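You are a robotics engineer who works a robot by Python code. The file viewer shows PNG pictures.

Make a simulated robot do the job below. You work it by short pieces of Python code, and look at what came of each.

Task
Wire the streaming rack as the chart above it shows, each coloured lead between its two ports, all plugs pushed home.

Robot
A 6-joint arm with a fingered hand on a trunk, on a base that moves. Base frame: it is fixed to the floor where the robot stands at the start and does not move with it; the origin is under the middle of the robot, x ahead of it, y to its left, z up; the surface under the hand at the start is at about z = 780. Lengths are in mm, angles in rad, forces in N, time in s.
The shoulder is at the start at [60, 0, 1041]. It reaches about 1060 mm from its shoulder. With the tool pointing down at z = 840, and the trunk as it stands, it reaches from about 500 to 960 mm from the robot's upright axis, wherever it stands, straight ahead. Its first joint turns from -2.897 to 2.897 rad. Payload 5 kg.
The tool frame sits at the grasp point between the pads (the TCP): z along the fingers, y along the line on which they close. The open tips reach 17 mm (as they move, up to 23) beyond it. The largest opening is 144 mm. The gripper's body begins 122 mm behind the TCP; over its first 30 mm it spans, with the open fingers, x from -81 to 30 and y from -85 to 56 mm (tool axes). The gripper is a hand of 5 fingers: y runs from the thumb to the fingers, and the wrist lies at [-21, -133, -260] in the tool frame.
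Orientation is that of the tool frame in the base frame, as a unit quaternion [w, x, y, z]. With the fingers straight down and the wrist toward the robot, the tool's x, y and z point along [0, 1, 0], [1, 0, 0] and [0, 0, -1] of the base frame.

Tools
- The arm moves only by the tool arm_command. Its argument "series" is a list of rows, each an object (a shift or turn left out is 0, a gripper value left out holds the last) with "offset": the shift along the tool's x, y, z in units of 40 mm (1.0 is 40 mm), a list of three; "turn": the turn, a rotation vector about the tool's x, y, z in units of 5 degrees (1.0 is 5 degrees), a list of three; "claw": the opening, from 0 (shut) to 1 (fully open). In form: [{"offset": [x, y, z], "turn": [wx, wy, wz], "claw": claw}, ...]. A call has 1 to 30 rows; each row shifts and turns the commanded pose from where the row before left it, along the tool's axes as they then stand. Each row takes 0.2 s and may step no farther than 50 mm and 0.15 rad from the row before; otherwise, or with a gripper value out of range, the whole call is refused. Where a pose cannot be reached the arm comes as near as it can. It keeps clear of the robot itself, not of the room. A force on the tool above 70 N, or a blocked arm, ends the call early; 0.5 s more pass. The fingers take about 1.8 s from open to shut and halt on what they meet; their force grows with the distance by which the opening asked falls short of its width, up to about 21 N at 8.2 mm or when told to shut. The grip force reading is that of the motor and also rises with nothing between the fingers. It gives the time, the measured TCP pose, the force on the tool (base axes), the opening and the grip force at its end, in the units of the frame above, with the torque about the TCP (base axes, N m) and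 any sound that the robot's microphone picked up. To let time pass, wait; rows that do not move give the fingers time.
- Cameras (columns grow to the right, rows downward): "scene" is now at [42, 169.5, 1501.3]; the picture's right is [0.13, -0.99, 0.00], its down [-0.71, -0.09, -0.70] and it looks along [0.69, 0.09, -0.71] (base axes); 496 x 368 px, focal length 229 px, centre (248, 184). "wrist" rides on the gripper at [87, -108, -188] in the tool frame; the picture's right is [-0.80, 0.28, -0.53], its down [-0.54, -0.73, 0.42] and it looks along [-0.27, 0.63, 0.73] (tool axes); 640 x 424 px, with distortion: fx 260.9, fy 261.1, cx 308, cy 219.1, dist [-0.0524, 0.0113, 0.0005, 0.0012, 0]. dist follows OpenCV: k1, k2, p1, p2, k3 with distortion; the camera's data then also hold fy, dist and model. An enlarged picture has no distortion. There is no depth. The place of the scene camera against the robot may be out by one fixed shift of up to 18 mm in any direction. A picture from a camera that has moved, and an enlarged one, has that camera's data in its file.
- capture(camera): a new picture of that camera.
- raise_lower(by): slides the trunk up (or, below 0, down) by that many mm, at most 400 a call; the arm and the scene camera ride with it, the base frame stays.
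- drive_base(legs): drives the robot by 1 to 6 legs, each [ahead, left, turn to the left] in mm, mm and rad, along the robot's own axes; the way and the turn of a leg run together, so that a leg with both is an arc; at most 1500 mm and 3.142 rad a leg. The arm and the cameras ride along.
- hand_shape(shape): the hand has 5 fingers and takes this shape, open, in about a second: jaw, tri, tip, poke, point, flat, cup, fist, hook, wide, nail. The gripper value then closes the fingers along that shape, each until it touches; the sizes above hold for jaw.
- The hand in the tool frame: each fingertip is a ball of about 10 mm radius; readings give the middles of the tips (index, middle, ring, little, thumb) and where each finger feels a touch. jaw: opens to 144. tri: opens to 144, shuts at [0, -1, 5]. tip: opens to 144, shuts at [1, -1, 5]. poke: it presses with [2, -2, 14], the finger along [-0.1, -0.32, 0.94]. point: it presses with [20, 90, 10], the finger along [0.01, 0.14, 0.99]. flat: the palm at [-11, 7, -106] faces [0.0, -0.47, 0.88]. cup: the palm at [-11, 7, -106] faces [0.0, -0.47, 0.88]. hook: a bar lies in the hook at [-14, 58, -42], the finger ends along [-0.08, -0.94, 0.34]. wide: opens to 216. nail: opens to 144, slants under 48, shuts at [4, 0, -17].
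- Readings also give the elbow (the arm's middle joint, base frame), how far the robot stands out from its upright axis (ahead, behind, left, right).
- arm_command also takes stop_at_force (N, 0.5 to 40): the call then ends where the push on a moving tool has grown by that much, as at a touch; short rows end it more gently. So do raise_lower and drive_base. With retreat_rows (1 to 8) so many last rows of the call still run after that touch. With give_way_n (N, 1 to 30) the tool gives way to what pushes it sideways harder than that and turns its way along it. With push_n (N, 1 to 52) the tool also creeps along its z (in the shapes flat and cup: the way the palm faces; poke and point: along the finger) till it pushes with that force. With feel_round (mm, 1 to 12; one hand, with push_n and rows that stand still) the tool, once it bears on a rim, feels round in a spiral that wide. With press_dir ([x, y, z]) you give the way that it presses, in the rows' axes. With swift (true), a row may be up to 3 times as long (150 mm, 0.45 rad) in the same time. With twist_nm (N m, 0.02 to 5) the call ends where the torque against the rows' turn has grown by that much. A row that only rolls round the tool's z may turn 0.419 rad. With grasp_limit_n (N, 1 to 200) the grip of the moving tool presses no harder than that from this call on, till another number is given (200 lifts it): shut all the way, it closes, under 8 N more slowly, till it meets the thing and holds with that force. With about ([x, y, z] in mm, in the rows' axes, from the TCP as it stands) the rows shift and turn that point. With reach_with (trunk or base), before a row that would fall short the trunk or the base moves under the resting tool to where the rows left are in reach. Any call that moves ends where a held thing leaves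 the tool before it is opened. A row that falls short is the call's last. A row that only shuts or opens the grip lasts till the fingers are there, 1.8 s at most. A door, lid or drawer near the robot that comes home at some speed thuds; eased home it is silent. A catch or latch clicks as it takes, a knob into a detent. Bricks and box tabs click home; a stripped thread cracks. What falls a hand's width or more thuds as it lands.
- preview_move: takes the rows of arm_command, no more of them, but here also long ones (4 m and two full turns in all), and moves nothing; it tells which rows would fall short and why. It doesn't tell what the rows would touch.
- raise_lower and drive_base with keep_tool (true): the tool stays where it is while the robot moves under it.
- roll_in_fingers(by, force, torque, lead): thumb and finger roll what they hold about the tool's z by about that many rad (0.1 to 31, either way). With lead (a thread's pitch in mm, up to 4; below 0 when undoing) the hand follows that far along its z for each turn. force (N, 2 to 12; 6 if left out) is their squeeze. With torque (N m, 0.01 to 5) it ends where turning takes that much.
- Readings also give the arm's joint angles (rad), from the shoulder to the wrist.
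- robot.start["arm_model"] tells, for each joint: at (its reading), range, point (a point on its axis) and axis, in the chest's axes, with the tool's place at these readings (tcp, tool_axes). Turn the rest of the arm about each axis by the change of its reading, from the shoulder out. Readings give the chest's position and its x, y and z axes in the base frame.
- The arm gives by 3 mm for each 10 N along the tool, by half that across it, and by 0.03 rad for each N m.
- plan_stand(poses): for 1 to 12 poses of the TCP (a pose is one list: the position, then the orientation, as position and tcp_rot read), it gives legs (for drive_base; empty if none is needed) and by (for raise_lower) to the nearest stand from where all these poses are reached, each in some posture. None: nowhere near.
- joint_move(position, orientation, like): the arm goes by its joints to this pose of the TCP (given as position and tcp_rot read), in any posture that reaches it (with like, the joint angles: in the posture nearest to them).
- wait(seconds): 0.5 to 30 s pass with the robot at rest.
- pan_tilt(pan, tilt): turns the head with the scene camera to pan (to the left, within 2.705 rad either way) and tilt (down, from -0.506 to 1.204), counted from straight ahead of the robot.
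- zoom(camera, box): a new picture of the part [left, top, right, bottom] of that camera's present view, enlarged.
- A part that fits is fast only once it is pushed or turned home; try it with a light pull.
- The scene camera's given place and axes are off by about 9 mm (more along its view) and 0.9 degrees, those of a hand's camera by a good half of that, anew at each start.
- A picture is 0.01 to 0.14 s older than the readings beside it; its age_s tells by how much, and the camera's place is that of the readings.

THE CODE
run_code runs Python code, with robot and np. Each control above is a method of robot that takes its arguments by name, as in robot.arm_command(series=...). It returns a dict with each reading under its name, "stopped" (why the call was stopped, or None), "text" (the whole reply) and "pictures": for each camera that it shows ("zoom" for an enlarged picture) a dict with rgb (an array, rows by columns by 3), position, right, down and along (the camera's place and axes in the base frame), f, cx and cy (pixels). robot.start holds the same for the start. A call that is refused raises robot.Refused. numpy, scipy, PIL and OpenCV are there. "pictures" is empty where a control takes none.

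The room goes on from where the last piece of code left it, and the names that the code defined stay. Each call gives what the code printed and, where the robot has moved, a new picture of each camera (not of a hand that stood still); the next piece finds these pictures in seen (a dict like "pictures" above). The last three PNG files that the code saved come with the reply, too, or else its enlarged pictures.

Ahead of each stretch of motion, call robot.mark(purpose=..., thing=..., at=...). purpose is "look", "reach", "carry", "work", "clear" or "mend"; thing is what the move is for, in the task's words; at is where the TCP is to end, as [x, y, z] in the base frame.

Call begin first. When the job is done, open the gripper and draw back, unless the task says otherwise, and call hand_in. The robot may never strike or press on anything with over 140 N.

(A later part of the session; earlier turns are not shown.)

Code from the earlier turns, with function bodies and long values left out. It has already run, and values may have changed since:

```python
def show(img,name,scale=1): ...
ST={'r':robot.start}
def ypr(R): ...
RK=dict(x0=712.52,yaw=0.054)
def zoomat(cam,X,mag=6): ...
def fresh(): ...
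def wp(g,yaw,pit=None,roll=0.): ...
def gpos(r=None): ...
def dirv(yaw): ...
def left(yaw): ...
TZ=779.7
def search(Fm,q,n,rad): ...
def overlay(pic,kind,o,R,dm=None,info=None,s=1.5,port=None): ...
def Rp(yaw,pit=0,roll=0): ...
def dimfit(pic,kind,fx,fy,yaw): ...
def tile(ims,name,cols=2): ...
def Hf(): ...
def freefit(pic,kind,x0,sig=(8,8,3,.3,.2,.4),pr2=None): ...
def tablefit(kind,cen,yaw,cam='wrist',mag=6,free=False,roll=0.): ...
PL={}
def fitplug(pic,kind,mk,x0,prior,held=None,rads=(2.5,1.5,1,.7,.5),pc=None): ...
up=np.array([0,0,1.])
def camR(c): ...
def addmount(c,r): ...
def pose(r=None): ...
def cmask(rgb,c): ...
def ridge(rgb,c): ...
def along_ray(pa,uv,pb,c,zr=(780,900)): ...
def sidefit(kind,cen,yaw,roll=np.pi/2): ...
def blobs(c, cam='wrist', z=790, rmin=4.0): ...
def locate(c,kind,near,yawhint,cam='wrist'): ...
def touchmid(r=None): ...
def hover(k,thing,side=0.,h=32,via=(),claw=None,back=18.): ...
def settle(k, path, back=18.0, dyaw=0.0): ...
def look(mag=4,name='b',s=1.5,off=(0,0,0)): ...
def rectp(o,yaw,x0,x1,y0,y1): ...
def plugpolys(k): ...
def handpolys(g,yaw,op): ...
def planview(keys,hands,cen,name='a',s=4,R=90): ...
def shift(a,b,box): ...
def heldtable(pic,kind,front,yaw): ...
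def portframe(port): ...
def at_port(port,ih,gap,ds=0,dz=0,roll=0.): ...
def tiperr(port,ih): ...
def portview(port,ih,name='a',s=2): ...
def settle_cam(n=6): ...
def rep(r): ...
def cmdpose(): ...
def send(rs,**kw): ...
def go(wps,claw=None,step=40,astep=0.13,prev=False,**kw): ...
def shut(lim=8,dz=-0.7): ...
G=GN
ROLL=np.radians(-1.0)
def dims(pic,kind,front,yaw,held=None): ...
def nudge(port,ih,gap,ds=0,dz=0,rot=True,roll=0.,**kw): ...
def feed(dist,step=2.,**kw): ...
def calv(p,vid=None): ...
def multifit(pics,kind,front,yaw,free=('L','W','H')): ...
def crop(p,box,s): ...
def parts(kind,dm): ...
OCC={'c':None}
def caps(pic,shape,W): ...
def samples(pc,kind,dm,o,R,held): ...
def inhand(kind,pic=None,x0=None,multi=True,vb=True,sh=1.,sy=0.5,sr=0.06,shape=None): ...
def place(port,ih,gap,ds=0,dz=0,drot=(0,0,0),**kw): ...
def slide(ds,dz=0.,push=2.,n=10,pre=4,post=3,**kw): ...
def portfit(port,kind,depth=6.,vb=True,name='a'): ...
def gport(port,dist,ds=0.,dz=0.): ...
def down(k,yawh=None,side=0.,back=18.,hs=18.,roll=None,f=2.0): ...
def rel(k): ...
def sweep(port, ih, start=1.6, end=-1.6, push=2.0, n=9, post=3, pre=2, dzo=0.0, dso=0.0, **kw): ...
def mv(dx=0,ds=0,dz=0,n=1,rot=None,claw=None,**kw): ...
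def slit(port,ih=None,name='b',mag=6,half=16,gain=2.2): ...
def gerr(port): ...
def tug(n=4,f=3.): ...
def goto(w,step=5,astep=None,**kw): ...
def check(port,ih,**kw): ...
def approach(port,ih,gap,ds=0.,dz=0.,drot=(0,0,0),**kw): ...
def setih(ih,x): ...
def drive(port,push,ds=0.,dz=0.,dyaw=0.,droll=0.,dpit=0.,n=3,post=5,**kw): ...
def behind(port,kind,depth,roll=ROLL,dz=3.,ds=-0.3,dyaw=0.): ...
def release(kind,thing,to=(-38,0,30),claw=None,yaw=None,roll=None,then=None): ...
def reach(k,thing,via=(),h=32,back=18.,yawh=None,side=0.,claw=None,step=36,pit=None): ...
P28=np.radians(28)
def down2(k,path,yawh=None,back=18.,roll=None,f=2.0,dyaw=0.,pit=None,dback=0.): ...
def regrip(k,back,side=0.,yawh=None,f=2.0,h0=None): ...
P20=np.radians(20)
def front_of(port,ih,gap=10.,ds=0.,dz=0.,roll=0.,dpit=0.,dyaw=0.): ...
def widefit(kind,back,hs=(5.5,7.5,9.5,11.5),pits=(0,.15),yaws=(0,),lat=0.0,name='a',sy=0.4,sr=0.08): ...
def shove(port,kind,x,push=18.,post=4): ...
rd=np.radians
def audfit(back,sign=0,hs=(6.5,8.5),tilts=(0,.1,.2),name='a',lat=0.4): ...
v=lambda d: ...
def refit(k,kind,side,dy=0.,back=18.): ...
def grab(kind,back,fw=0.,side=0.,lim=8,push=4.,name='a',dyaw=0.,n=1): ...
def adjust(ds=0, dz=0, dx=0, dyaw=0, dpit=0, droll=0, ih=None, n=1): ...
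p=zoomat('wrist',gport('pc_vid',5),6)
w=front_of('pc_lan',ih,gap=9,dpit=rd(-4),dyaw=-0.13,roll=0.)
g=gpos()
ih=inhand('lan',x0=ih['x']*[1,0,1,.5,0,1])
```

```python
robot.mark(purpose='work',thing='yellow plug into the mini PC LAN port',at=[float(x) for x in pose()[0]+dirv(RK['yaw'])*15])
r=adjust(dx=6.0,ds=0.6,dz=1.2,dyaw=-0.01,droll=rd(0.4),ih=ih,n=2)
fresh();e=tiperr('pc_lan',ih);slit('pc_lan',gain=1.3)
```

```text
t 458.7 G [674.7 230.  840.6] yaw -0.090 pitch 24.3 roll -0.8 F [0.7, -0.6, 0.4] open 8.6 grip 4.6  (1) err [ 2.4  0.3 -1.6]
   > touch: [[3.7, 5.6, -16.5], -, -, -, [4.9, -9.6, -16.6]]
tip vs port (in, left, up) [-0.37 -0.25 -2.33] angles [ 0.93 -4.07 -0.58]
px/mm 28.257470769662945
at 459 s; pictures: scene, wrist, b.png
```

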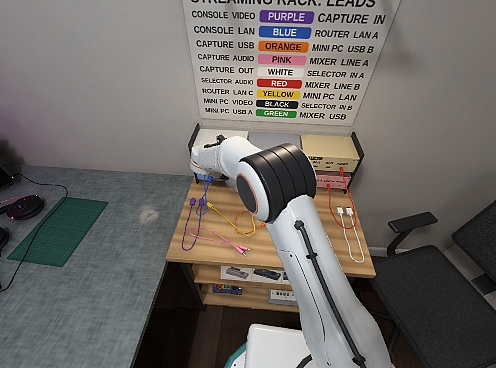

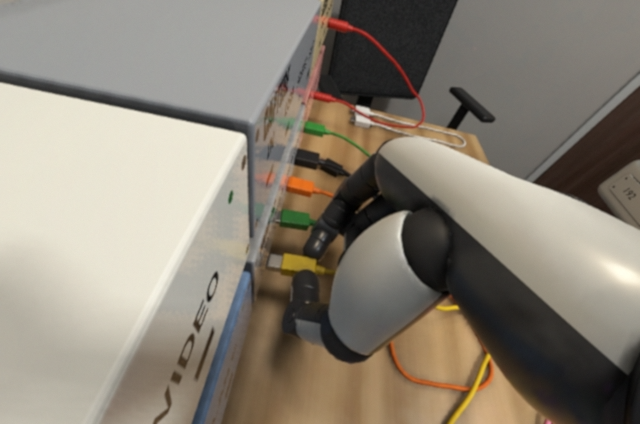

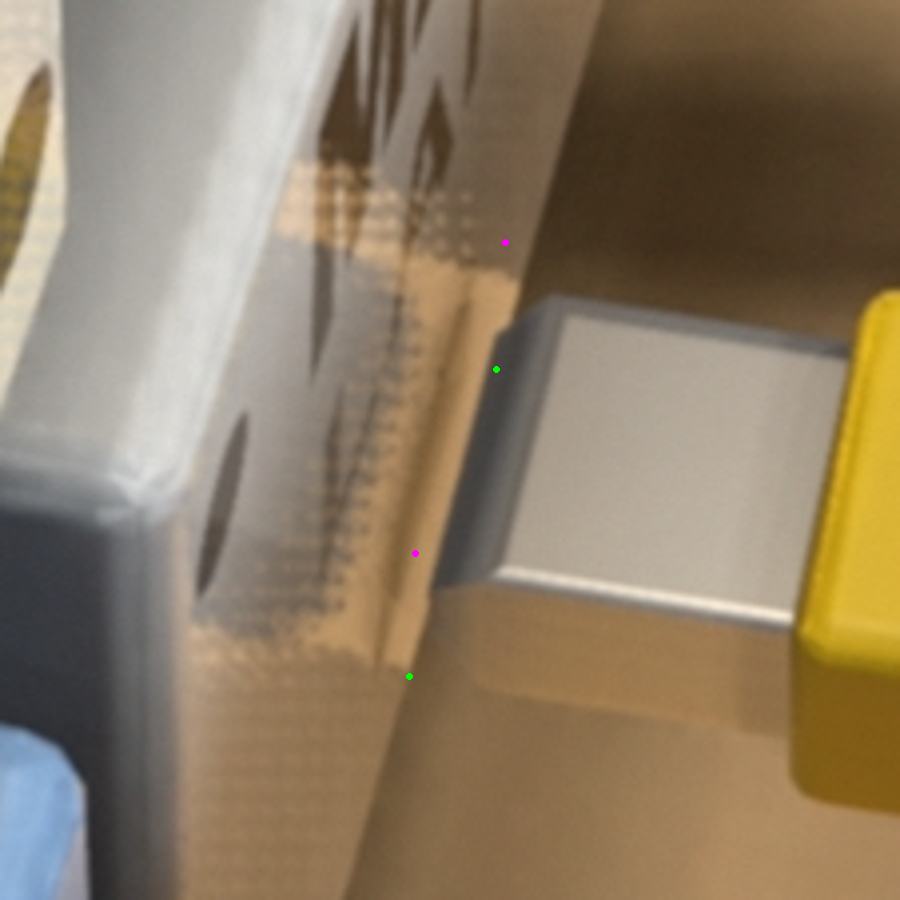

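```python
r=drive('pc_lan',4,ds=0.0,dz=0.6,n=1,post=6)
fresh();gerr('pc_lan');e=tiperr('pc_lan',ih);x=portfit('pc_lan','lan',5)
```

```text
t 460.6 G [679.8 230.9 840.6] yaw -0.087 pitch 24.4 roll -0.8 F [-3.4, 0.0, 0.1] open 8.7 grip 10.5  (1) err 
   > mean force: [-1.17, 0.0, 0.09]
   > touch: [[2.7, 5.7, -15.9], -, -, -, [4.6, -8.8, -16.5]]
G vs port (in,left,up) [-32.12  -0.52   6.86]
tip vs port (in, left, up) [ 4.78  0.4  -2.15] angles [ 1.05 -3.93 -0.6 ]
in port: depth 4.3 of 13.2, left 0.8 up -0.8 deg [ 1.64 -1.83  0.01] good 0.99
at 461 s; pictures: scene, wrist, a.png
```

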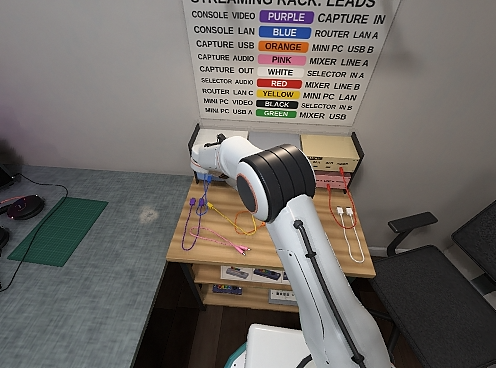

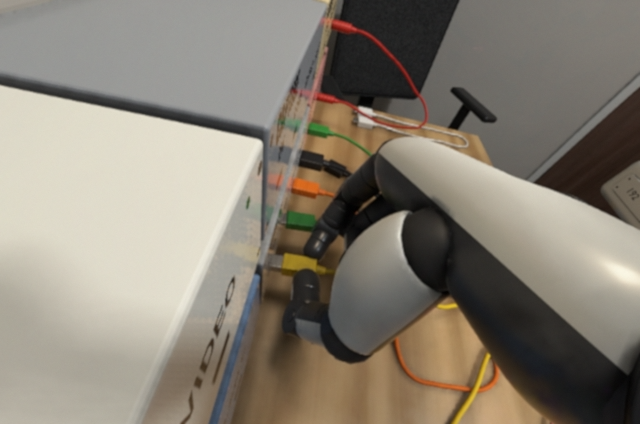

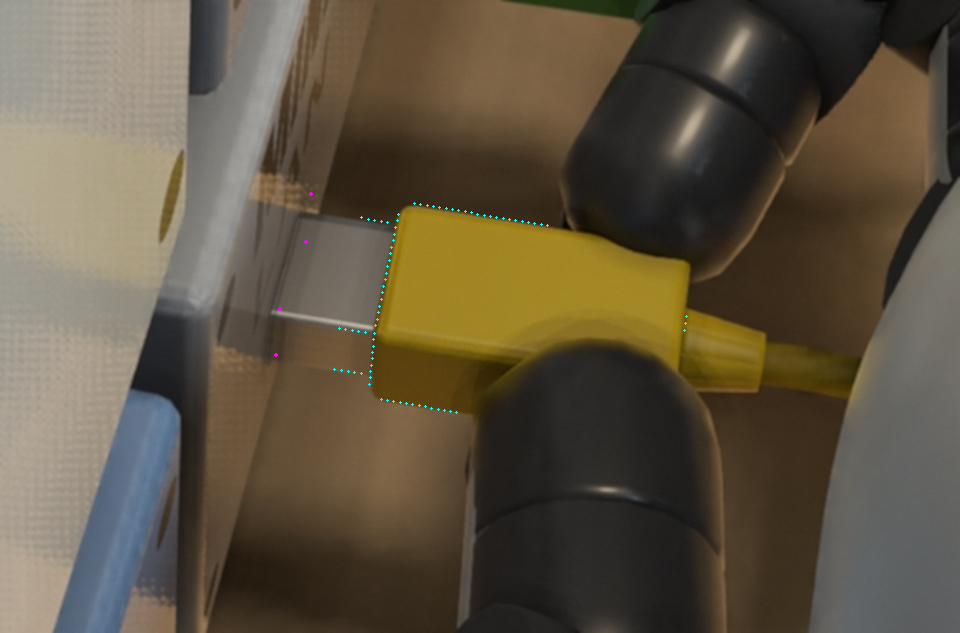

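```python
x=portfit('pc_a','usb',6.,name='c')
p=zoomat('wrist',gport('pc_a',30),6);show(np.clip(p['rgb']*1.8,0,255).astype(np.uint8),'b',1.4)
print(ST['r']['torque'],ST['r']['contact_force'],G)
```

```text
in port: depth 7.4 of 9.2, left 0.3 up -2.4 deg [6.26 3.44 1.29] good 0.98
[-0.02, -0.03, -0.01] [-3.4, 0.0, 0.1] [  2.8  -0.2 -16.6]
at 461 s; pictures: c.png, b.png
```

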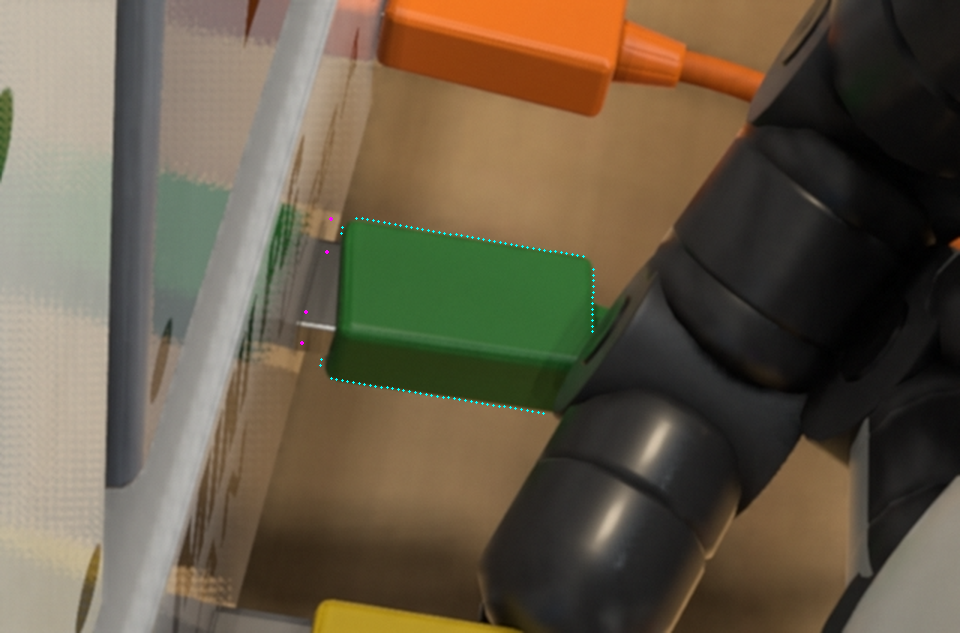

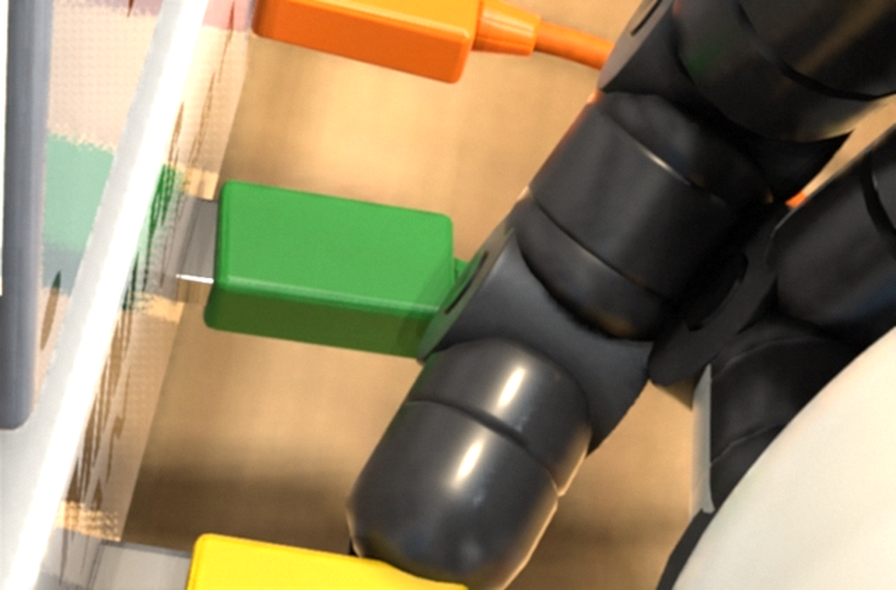

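```python
r=drive('pc_lan',18,ds=0.8,dz=-0.3,n=2,post=4,grasp_limit_n=200)
fresh();gerr('pc_lan');x=portfit('pc_lan','lan',8);print(ST['r']['torque'],ST['r']['contact_force'])
x2=portfit('pc_a','usb',7.,name='c')
```

```text
t 462.1 G [687.9 231.4 840.1] yaw -0.091 pitch 24.5 roll -0.9 F [-11.6, -0.2, 1.0] open 8.7 grip 21.1  (1) err 
   > mean force: [-9.46, -0.71, 0.46]
   > touch: [[1.4, 6.7, -12.3], -, -, -, [1.8, -9.3, -14.2]]
G vs port (in,left,up) [-24.01  -0.34   6.36]
in port: depth 9.7 of 13.2, left 0.7 up -0.7 deg [ 1.66 -0.78 -0.31] good 1.00
[0.04, -0.19, 0.02] [-11.6, -0.2, 1.0]
in port: depth 6.6 of 9.2, left 0.6 up -1.6 deg [3.52 0.35 0.32] good 0.71
at 462 s; pictures: scene, wrist, a.png, c.png
```

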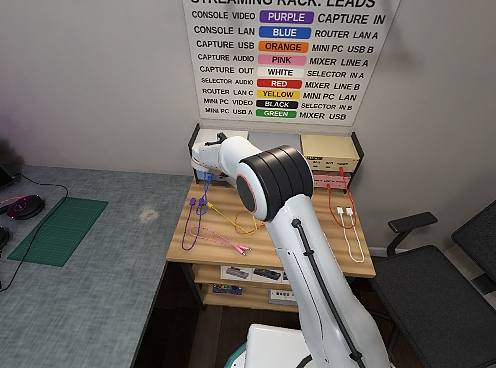

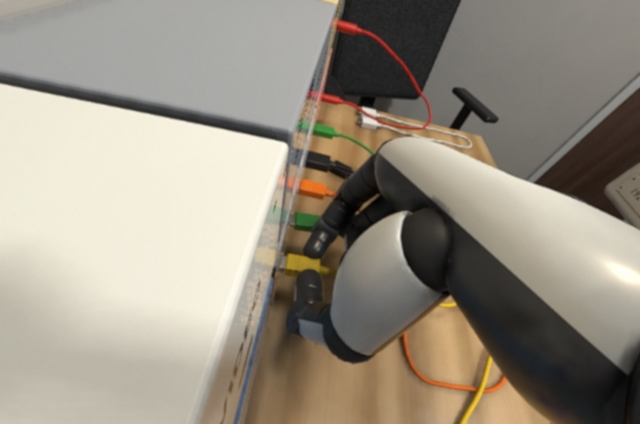

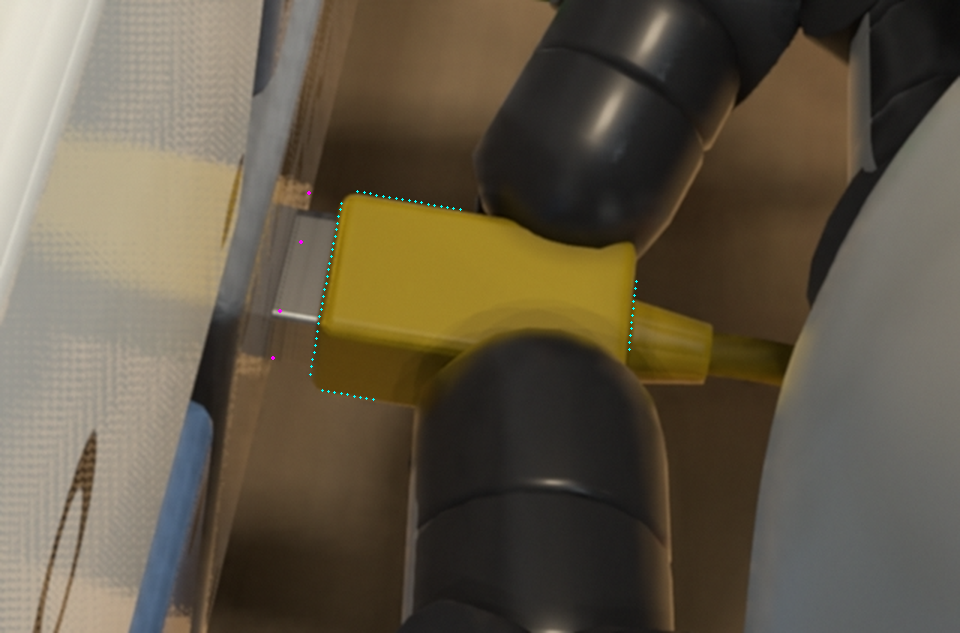

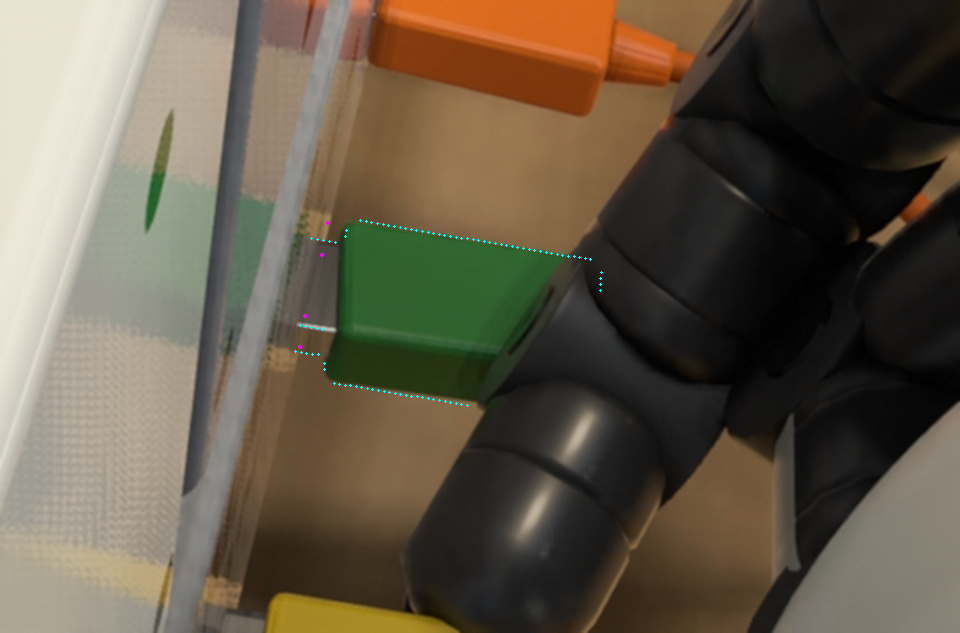

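```python
r=drive('pc_lan',18,ds=0.3,dz=0.2,n=1,post=3)
fresh();gerr('pc_lan');x=portfit('pc_lan','lan',12);print(ST['r']['torque'],ST['r']['contact_force'])
```

```text
t 463.3 G [690.4 232.4 840.7] yaw -0.092 pitch 24.3 roll -0.9 F [-14.1, -0.4, -0.5] open 8.6 grip 21.1  (1) err 
   > mean force: [-11.93, -0.57, -0.38]
   > touch: [[1.0, 6.7, -11.6], -, -, -, [0.1, -8.3, -13.4]]
   > heard: snap
G vs port (in,left,up) [-21.44   0.47   6.95]
in port: depth 13.6 of 13.2, left 0.4 up -0.1 deg [-0.85 -0.06 -0.26] good 0.98
[0.01, -0.18, 0.01] [-14.1, -0.4, -0.5]
at 463 s; pictures: scene, wrist, a.png
```

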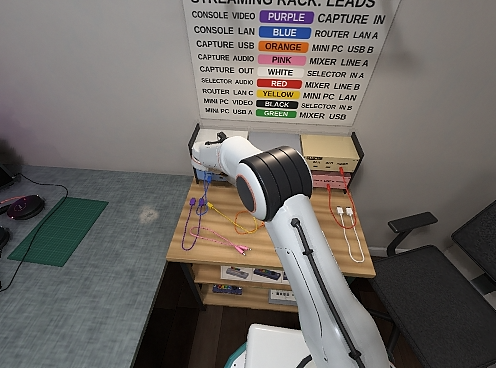

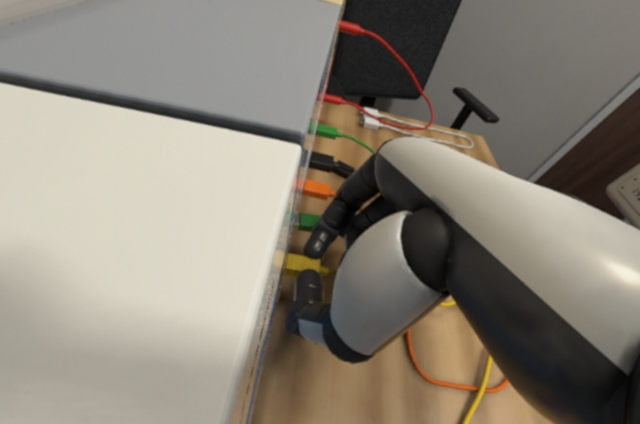

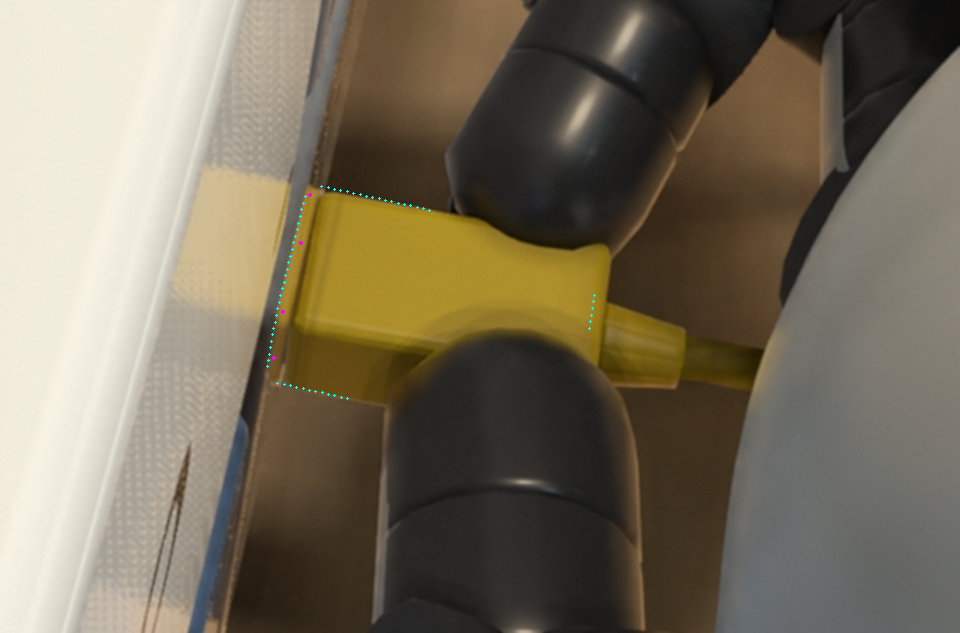

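```python
r=drive('pc_lan',19,n=1,post=2)
fresh();gerr('pc_lan')
PIT=rd(24)
F=-np.array(ST['r']['contact_force'])@dirv(RK['yaw']);unload=max(0.36*F-0.5,0)
robot.mark(purpose='mend',thing='green plug loosened in the mini PC USB A port',at=[float(x) for x in wp(gport('pc_a',37,0,5),RK['yaw'])[0]])
R=pose()[1];ST['cmd']=None;Rr=Rp(RK['yaw']);v=lambda d:[float(x) for x in R.T@(Rr@np.array(d,float))/40];c=21.5/144
send([{'offset':v([-unload*0.8,0,0.5])},{'offset':v([-unload*0.2,0,1.5]),'claw':c},{'offset':v([0,0,1.5]),'claw':c}],grasp_limit_n=14)
ST['cmd']=None;y0=RK['yaw']
r=go([wp(gport('pc_lan',26,0,23),y0-0.12,roll=ROLL),wp(gport('pc_a',42,12,25),y0-0.04,roll=0.),wp(gport('pc_a',45,-3,16),y0,roll=0.),wp(gport('pc_a',45,-3,5),y0,roll=0.)],step=12,astep=0.08)
x=portfit('pc_a','usb',6.5);gerr('pc_a');x2=portfit('pc_lan','lan',13,name='b')
```

```text
t 464.4 G [693.5 232.3 840.7] yaw -0.092 pitch 24.5 roll -1.0 F [-15.3, -0.2, -1.3] open 8.2 grip 21.4  (1) err 
   > mean force: [-15.48, -0.25, -0.89]
   > touch: [[0.8, 5.9, -12.3], -, -, -, [-0.9, -7.6, -13.6]]
G vs port (in,left,up) [-18.36   0.28   6.93]
t 465.5 G [694.8 229.7 844.9] yaw -0.088 pitch 24.4 roll -1.0 F [0.2, 0.3, -0.3] open 16.5 grip 0.1  (1) err [ 6.2 -2.4  0.6]
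t 467.8 G [670.  181.7 839.4] yaw 0.053 pitch 23.7 roll 0.3 F [0.2, -0.7, 2.0] open 22.7 grip 0.0  (1) err [0.6 2.1 0.6]
in port: depth 7.1 of 9.2, left -0.4 up -1.1 deg [ 8.06  4.36 -0.02] good 0.99
G vs port (in,left,up) [-44.27  -1.08   5.58]
in port: depth 13.9 of 13.2, left -0.2 up -0.3 deg [0.41 1.69 0.64] good 1.00
at 468 s; pictures: scene, wrist, a.png, b.png
```

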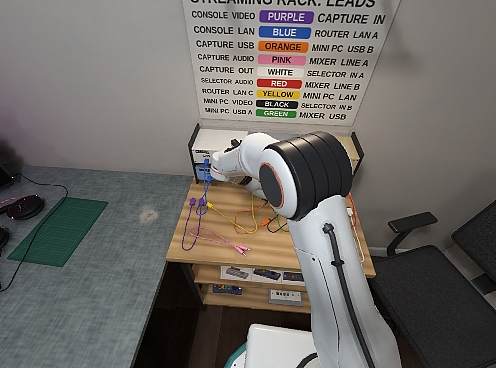

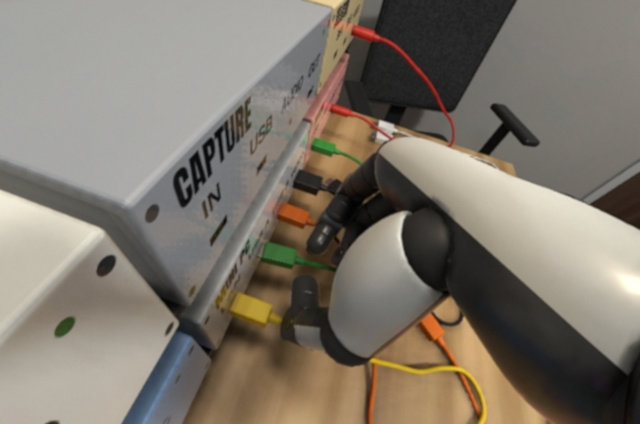

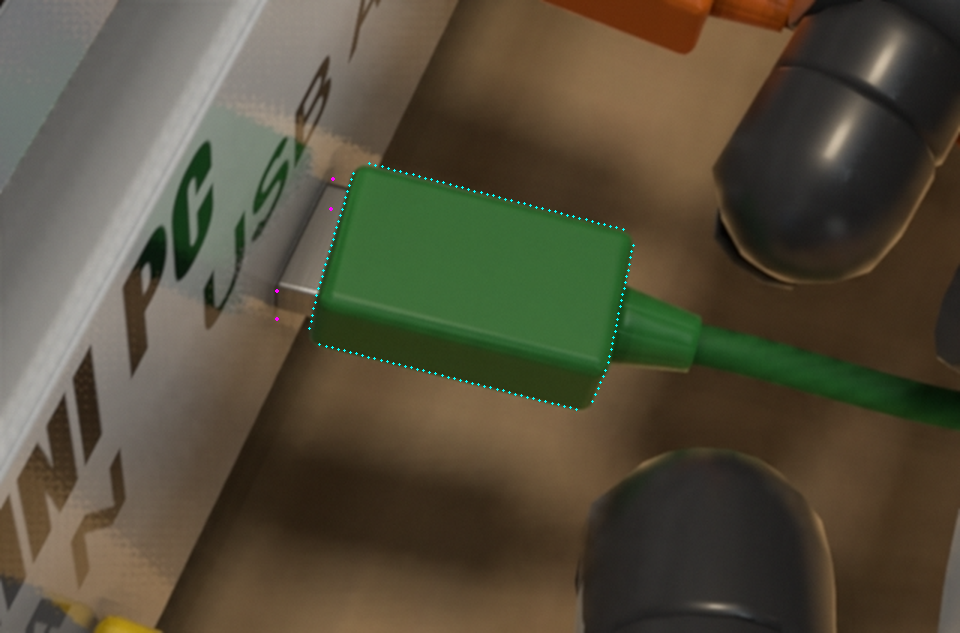

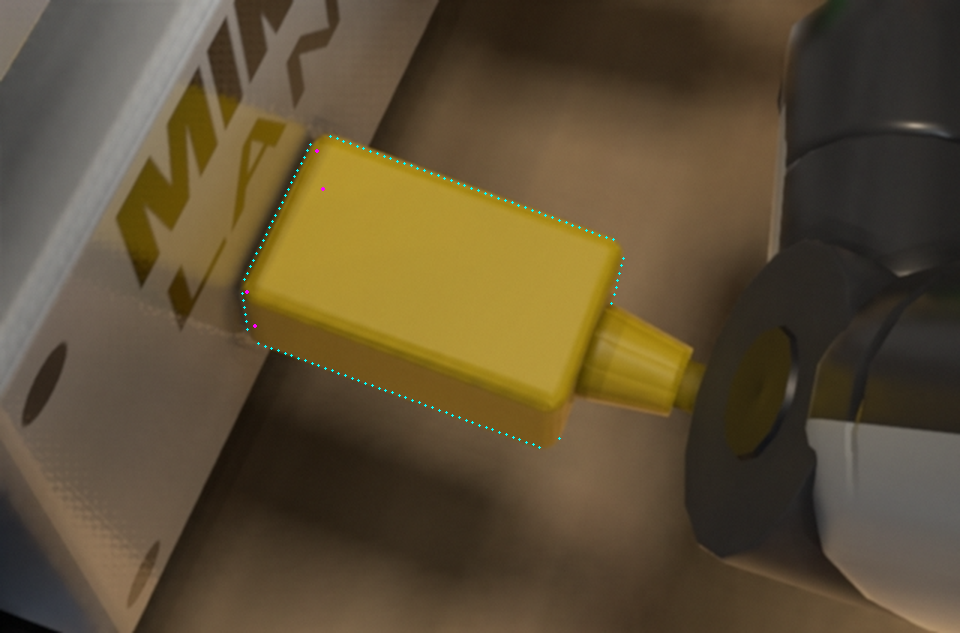

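```python
R=pose()[1]
send([{'offset':[float(a) for a in R.T@Rp(RK['yaw'])@np.array([1,-2.0,0.3])/40]},{'claw':0.0}],grasp_limit_n=200)
if ST['r']['opening']>4: send([{'claw':0.0}])
fresh();e=gerr('pc_a')
r=drive('pc_a',15,ds=np.clip(0.3-e[1],0,4),dz=np.clip(5.8-e[2],-1,1),n=3,post=4)
fresh();gerr('pc_a');x=portfit('pc_a','usb',8.7);print(ST['r']['torque']);x2=portfit('pc_lan','lan',13,name='b')
```

```text
t 469.5 G [671.3 179.8 838.8] yaw 0.052 pitch 23.8 roll 0.3 F [-0.4, -0.3, -0.4] open 0.0 grip 5.3  (1) err [ 0.8  2.1 -0.3]
   > touch: [-, -, -, -, [9.1, -0.5, -8.6]]
G vs port (in,left,up) [-43.08  -3.05   5.04]
t 471.4 G [675.7 181.4 839.6] yaw 0.044 pitch 23.6 roll 0.2 F [-13.2, -3.1, 0.6] open 0.0 grip 19.6  (1) err 
   > mean force: [-12.73, -3.56, -0.02]
   > touch: [[7.6, 6.0, -6.1], -, -, -, [2.7, -0.9, -8.2]]
G vs port (in,left,up) [-38.61  -1.69   5.79]
in port: depth 9.5 of 9.2, left -0.6 up -0.8 deg [ 4.58  4.1  -0.22] good 0.98
[0.03, -0.12, -0.12]
in port: depth 14.6 of 13.2, left -0.4 up -0.2 deg [0.86 2.26 0.57] good 1.00
at 471 s; pictures: scene, wrist, a.png, b.png
```

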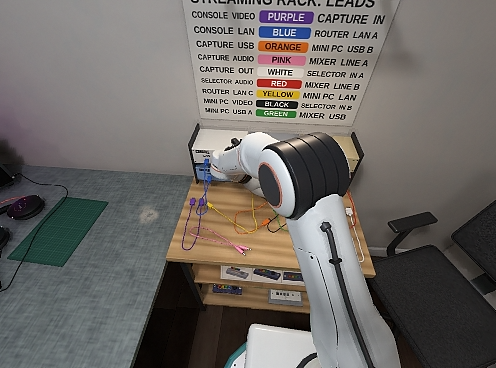

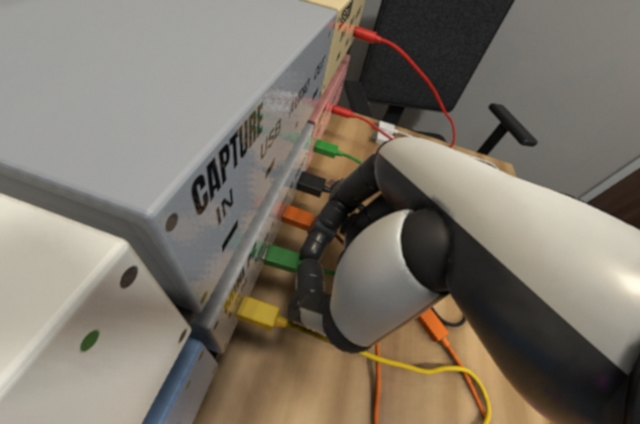

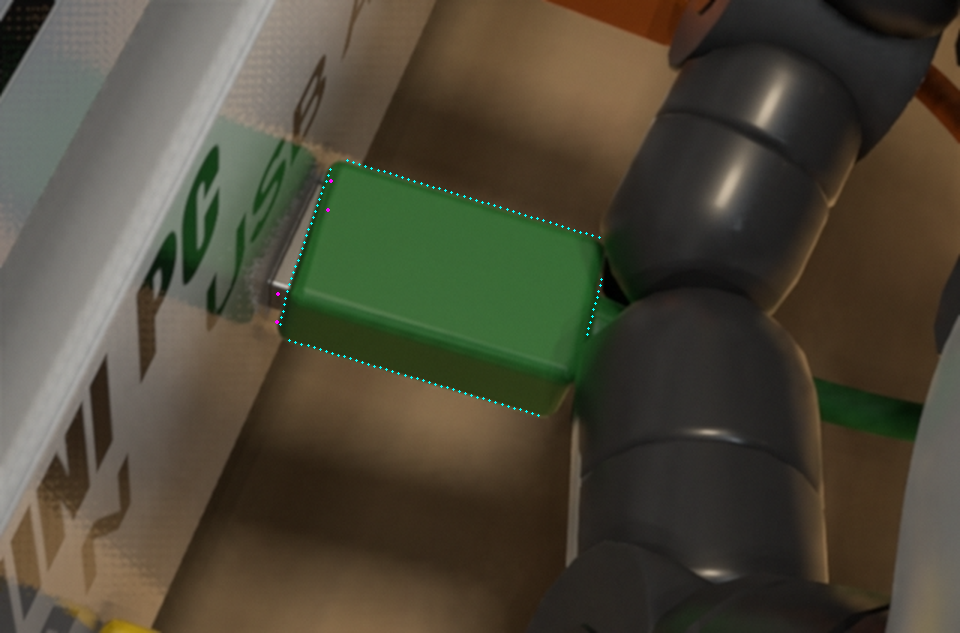

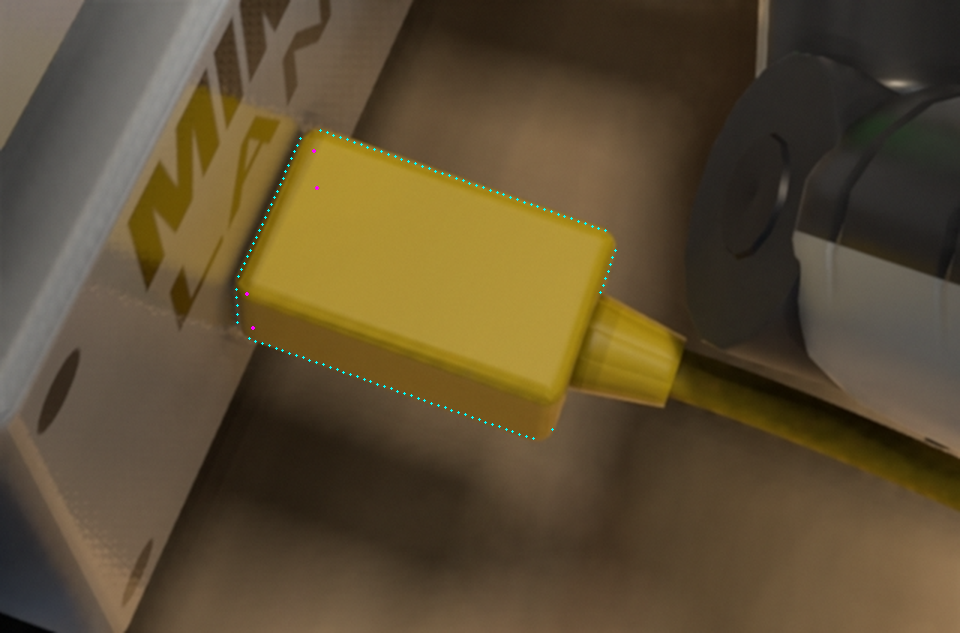

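```python
r=drive('pc_a',18,ds=2.2,dz=1.2,n=3,post=3)
fresh();gerr('pc_a');x=portfit('pc_a','usb',9);print(ST['r']['torque']);x2=portfit('pc_lan','lan',13,name='b')
```

```text
t 472.9 G [673.6 181.8 842.1] yaw 0.040 pitch 23.9 roll 0.3 F [-19.3, -5.7, 1.7] open 0.0 grip 21.1  (1) err 
   > mean force: [-21.63, -6.02, 1.72]
   > touch: [[11.6, 5.1, -11.2], -, -, -, -]
G vs port (in,left,up) [-40.74  -1.18   8.3 ]
in port: depth 10.6 of 9.2, left -1.0 up -0.4 deg [ 0.65  2.63 -0.21] good 1.00
[0.1, -0.21, -0.16]
in port: depth 14.5 of 13.2, left -0.9 up -0.0 deg [0.81 2.25 0.75] good 1.00
at 473 s; pictures: scene, wrist, a.png, b.png
```

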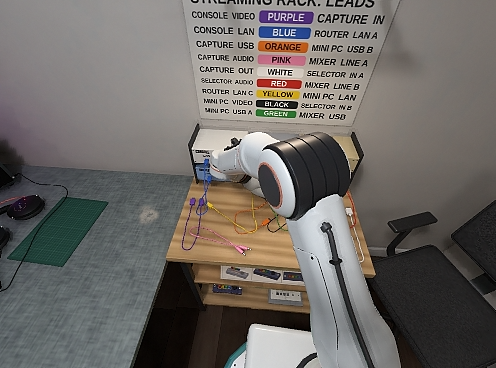

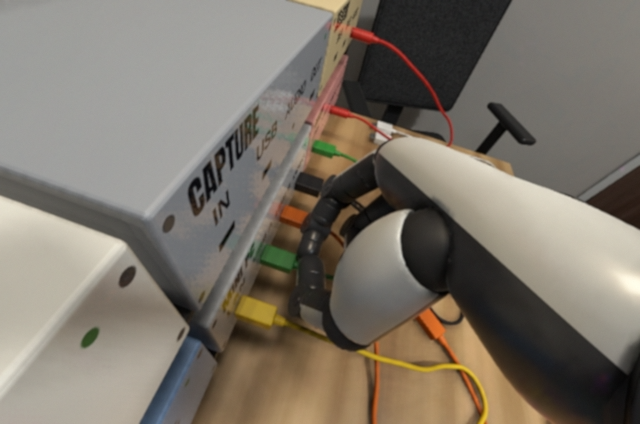

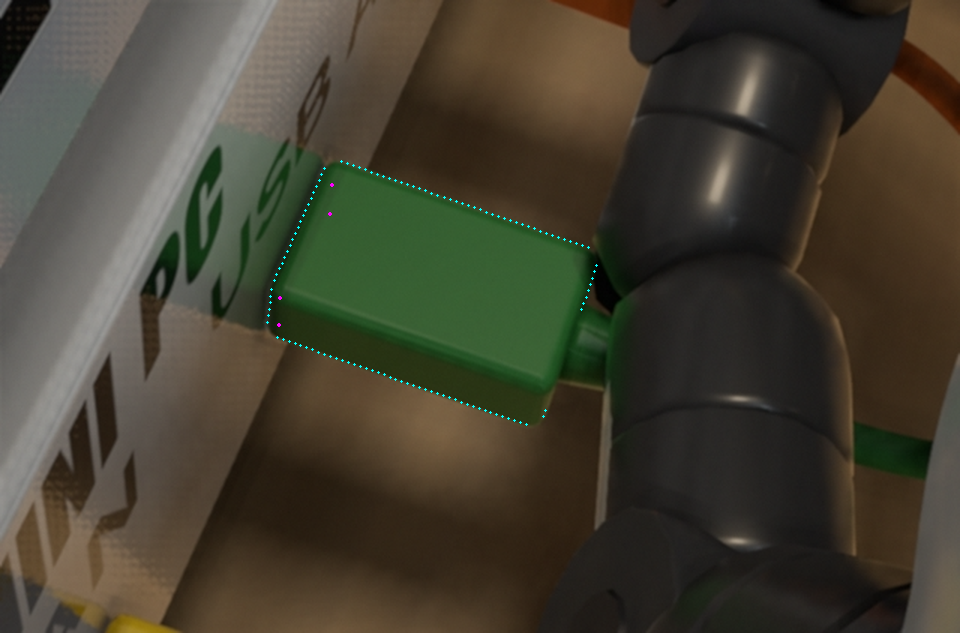

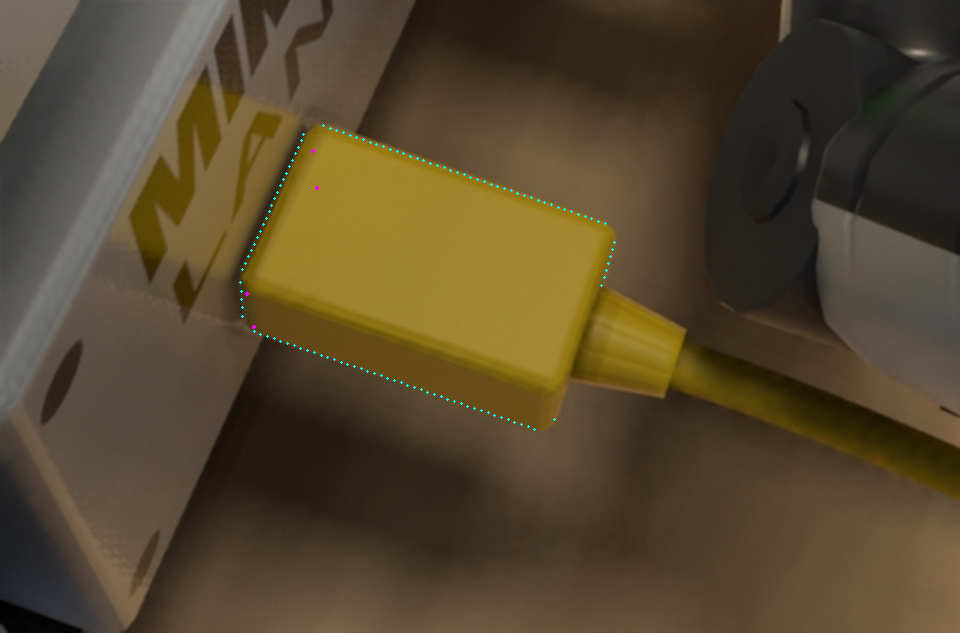

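```python
fresh();OCC['c']=None
k=tablefit('lan',(590,400),0.9,cam='scene');show(np.array(k['im']),'a',1.5);PL['y1']=k
PIT=P20
g=k['front']-55*dirv(k['yaw']);g[2]=TZ+40
go([wp(gport('pc_a',70,0,35),RK['yaw'],roll=ROLL),wp([575,280,865],0.45,roll=ROLL),wp(g,k['yaw'],roll=ROLL)],prev=True)
print(g)
```

```text
lan front [596.72 410.19 786.33] yaw 1.018 pitch -0.7 roll -0.0 good 0.64
10 every row is in reach
[567.85 363.37 819.7 ]
at 473 s; pictures: scene, wrist, a.png
```

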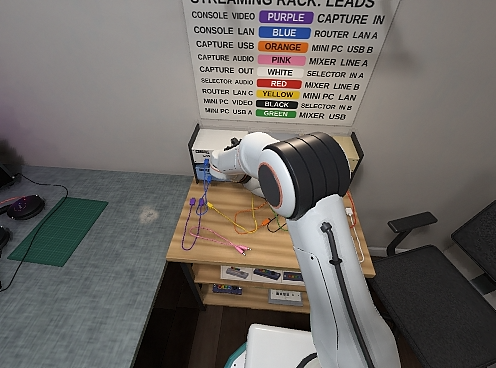

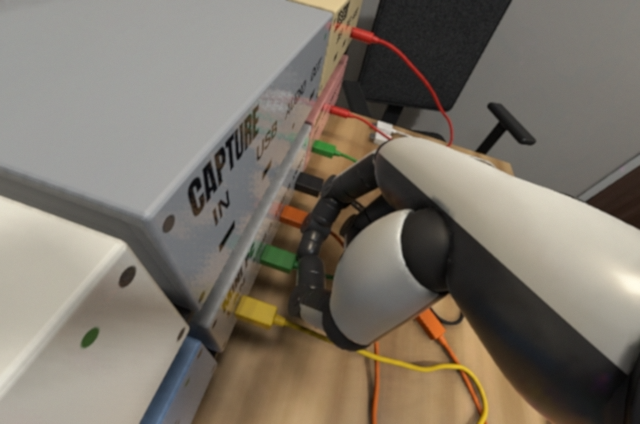

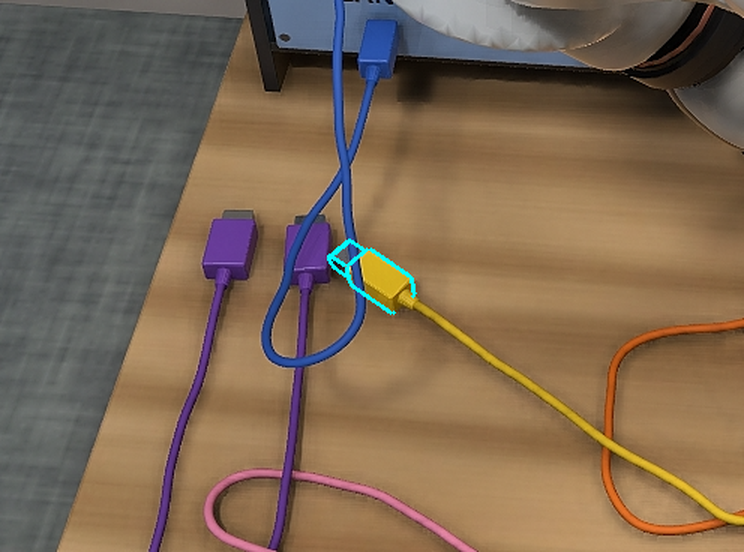

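```python
k=PL['y1'];PIT=P28
via=release('usb','green plug',to=(-25,8,35),claw=22)
def gb(k,back,h,side=0.):
    g=k['front']-back*dirv(k['yaw'])+left(k['yaw'])*side;g[2]=TZ+h;return g
via+=[wp([575,265,862],0.55,P28,roll=ROLL),wp(gb(k,85,42,-8),0.95,P28,roll=ROLL)]
k=reach(k,'second yellow plug',via=via,h=29,back=20.,yawh=0.95,step=30)
```

```text
t 474.1 G [671.7 185.7 841. ] yaw 0.048 pitch 23.7 roll 0.2 F [-0.2, -0.4, 0.6] open 21.9 grip 0.0  (1) err [ 6.4  4.3 -1.1]
   > mean force: [0.19, 0.07, -0.04]
t 477.2 G [585.7 393.  810.9] yaw 0.953 pitch 28.1 roll -1.3 F [-0.8, 0.3, -0.5] open 24.4 grip 0.0  (1) err [-0.4 -0.1  2.2]
lan front [595.36 410.72 786.3 ] yaw 1.039 pitch 0.4 roll -0.1 good 0.76
G vs plug: back 20.1 left -0.7 dyaw -0.086
at 477 s; pictures: scene, wrist, a.png
```

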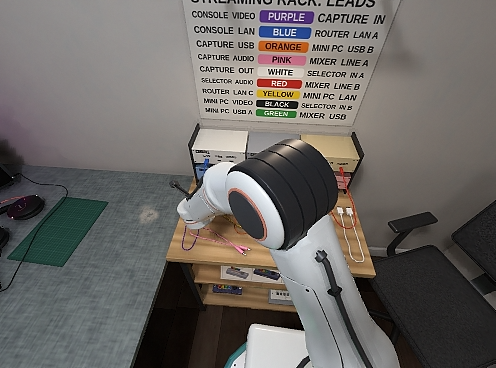

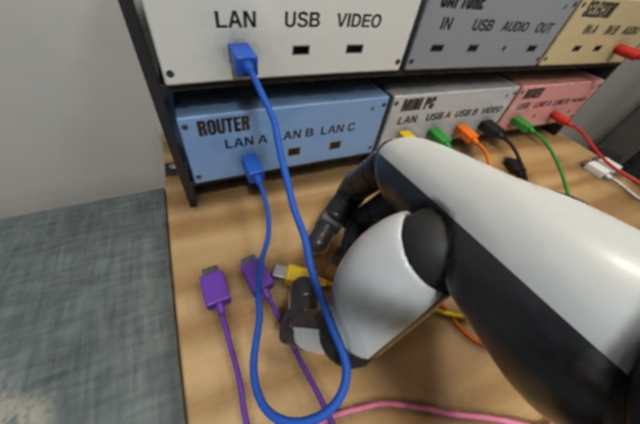

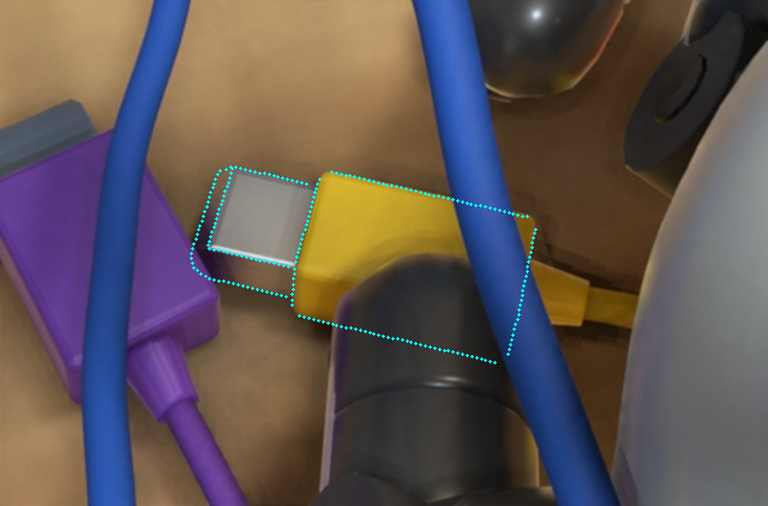

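```python
r=down2(k,[(0,20)],yawh=0.98,back=21.,pit=P28)
k=refit(k,'lan',0.,dy=0.05,back=21)
```

```text
t 479.0 G [583.  394.3 791.3] yaw 0.979 pitch 28.1 roll -1.0 F [-0.2, -0.1, 1.8] open 25.2 grip 0.1 STOP (1) err 
   > touch: [-, -, -, -, [-4.0, -27.4, -7.6]]
   > stopped in row 6: the force on the tool changed by as much as was asked
height 11.6
lan front [594.9  411.67 786.08] yaw 1.053 pitch -0.1 roll -0.1 good 0.91
G vs plug: back 21.0 left 1.7 dyaw -0.073
at 479 s; pictures: scene, wrist, a.png
```

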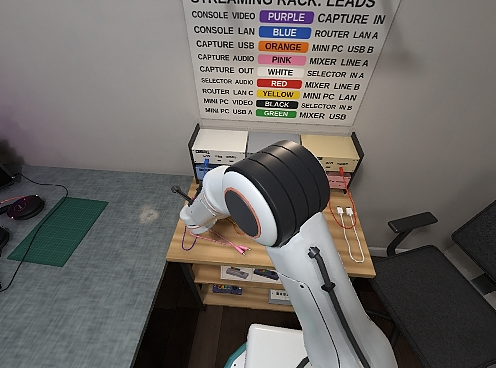

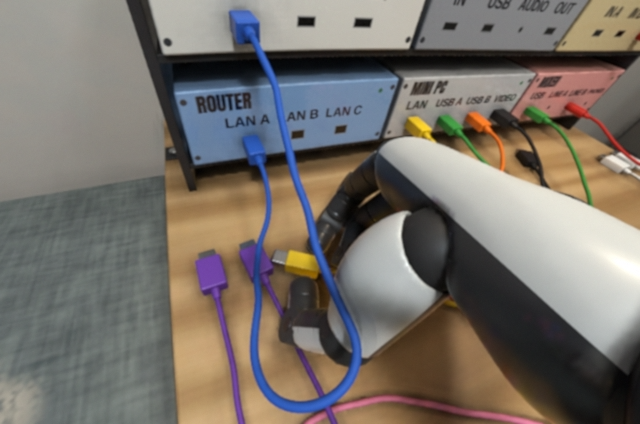

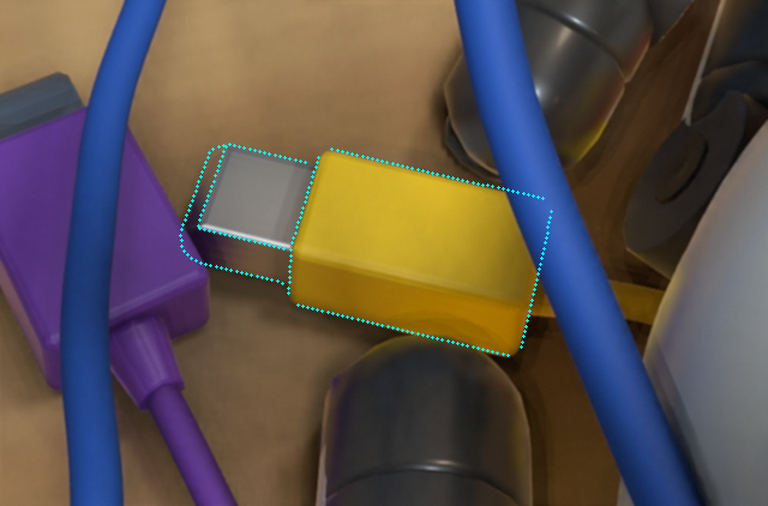

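```python
ih=grab('lan',21,fw=0.,side=-1.2,dyaw=0.03,lim=10,push=3)
if ih['good']>0.7 and ST['r']['opening']>6:
    w=front_of('rt_c',ih,gap=10,dpit=rd(-1),dyaw=-ih['x'][3]*0.5)
    robot.mark(purpose='carry',thing='yellow plug to the router LAN C port',at=[float(x) for x in w[0]])
    g=gpos();ST['cmd']=None;yw=ypr(pose()[1])[0]
    r=go([wp(g+up*14-dirv(yw)*8,yw,roll=ROLL)],step=8,grasp_limit_n=14)
    r=go([wp([572,350,825],0.8,roll=ROLL),wp([595,318,842],0.35,roll=ROLL),wp(gport('rt_c',68,-3,7),RK['yaw']+0.04,rd(27),roll=ROLL),w],step=22,astep=0.11)
    ih=check('rt_c',ih);slit('rt_c',gain=1.6)
```

```text
t 481.1 G [584.1 393.7 791. ] yaw 1.011 pitch 27.9 roll -1.0 F [-0.2, 0.4, 2.8] open 10.4 grip 10.0  (1) err 
   > mean force: [-0.49, 0.31, 2.38]
   > touch: [[4.2, 6.2, -15.2], -, -, -, [2.3, -11.3, -15.5]]
height 11.3 [4.4, 14.2, -16.2] [3.0, -18.0, -18.9]
inhand [-20.63  -0.5    4.71] deg [ 2.88 -0.91  0.52] good 0.97
t 482.2 G [581.8 384.2 804.5] yaw 1.011 pitch 28.0 roll -1.1 F [0.2, -0.2, -0.7] open 9.0 grip 6.7  (1) err [ 2.  -2.8 -0.4]
   > touch: [[4.2, 6.2, -16.4], -, -, -, [3.3, -8.6, -17.6]]
t 484.8 G [663.4 316.9 838.5] yaw 0.020 pitch 27.0 roll -1.0 F [-0.2, -0.2, -0.8] open 7.7 grip 6.2  (1) err [ 0.  -2.6 -0.6]
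   > touch: [[3.0, 6.1, -14.4], -, -, -, [2.2, -9.1, -15.5]]
inhand [-20.84  -0.21   5.43] deg [ 5.54 -1.14  0.93] good 0.98
tip vs port (in, left, up) [-10.03  -1.96  -2.93] angles [ 3.88 -2.23 -0.  ]
px/mm 28.308364774366225
at 485 s; pictures: scene, wrist, a.png, b.png
```

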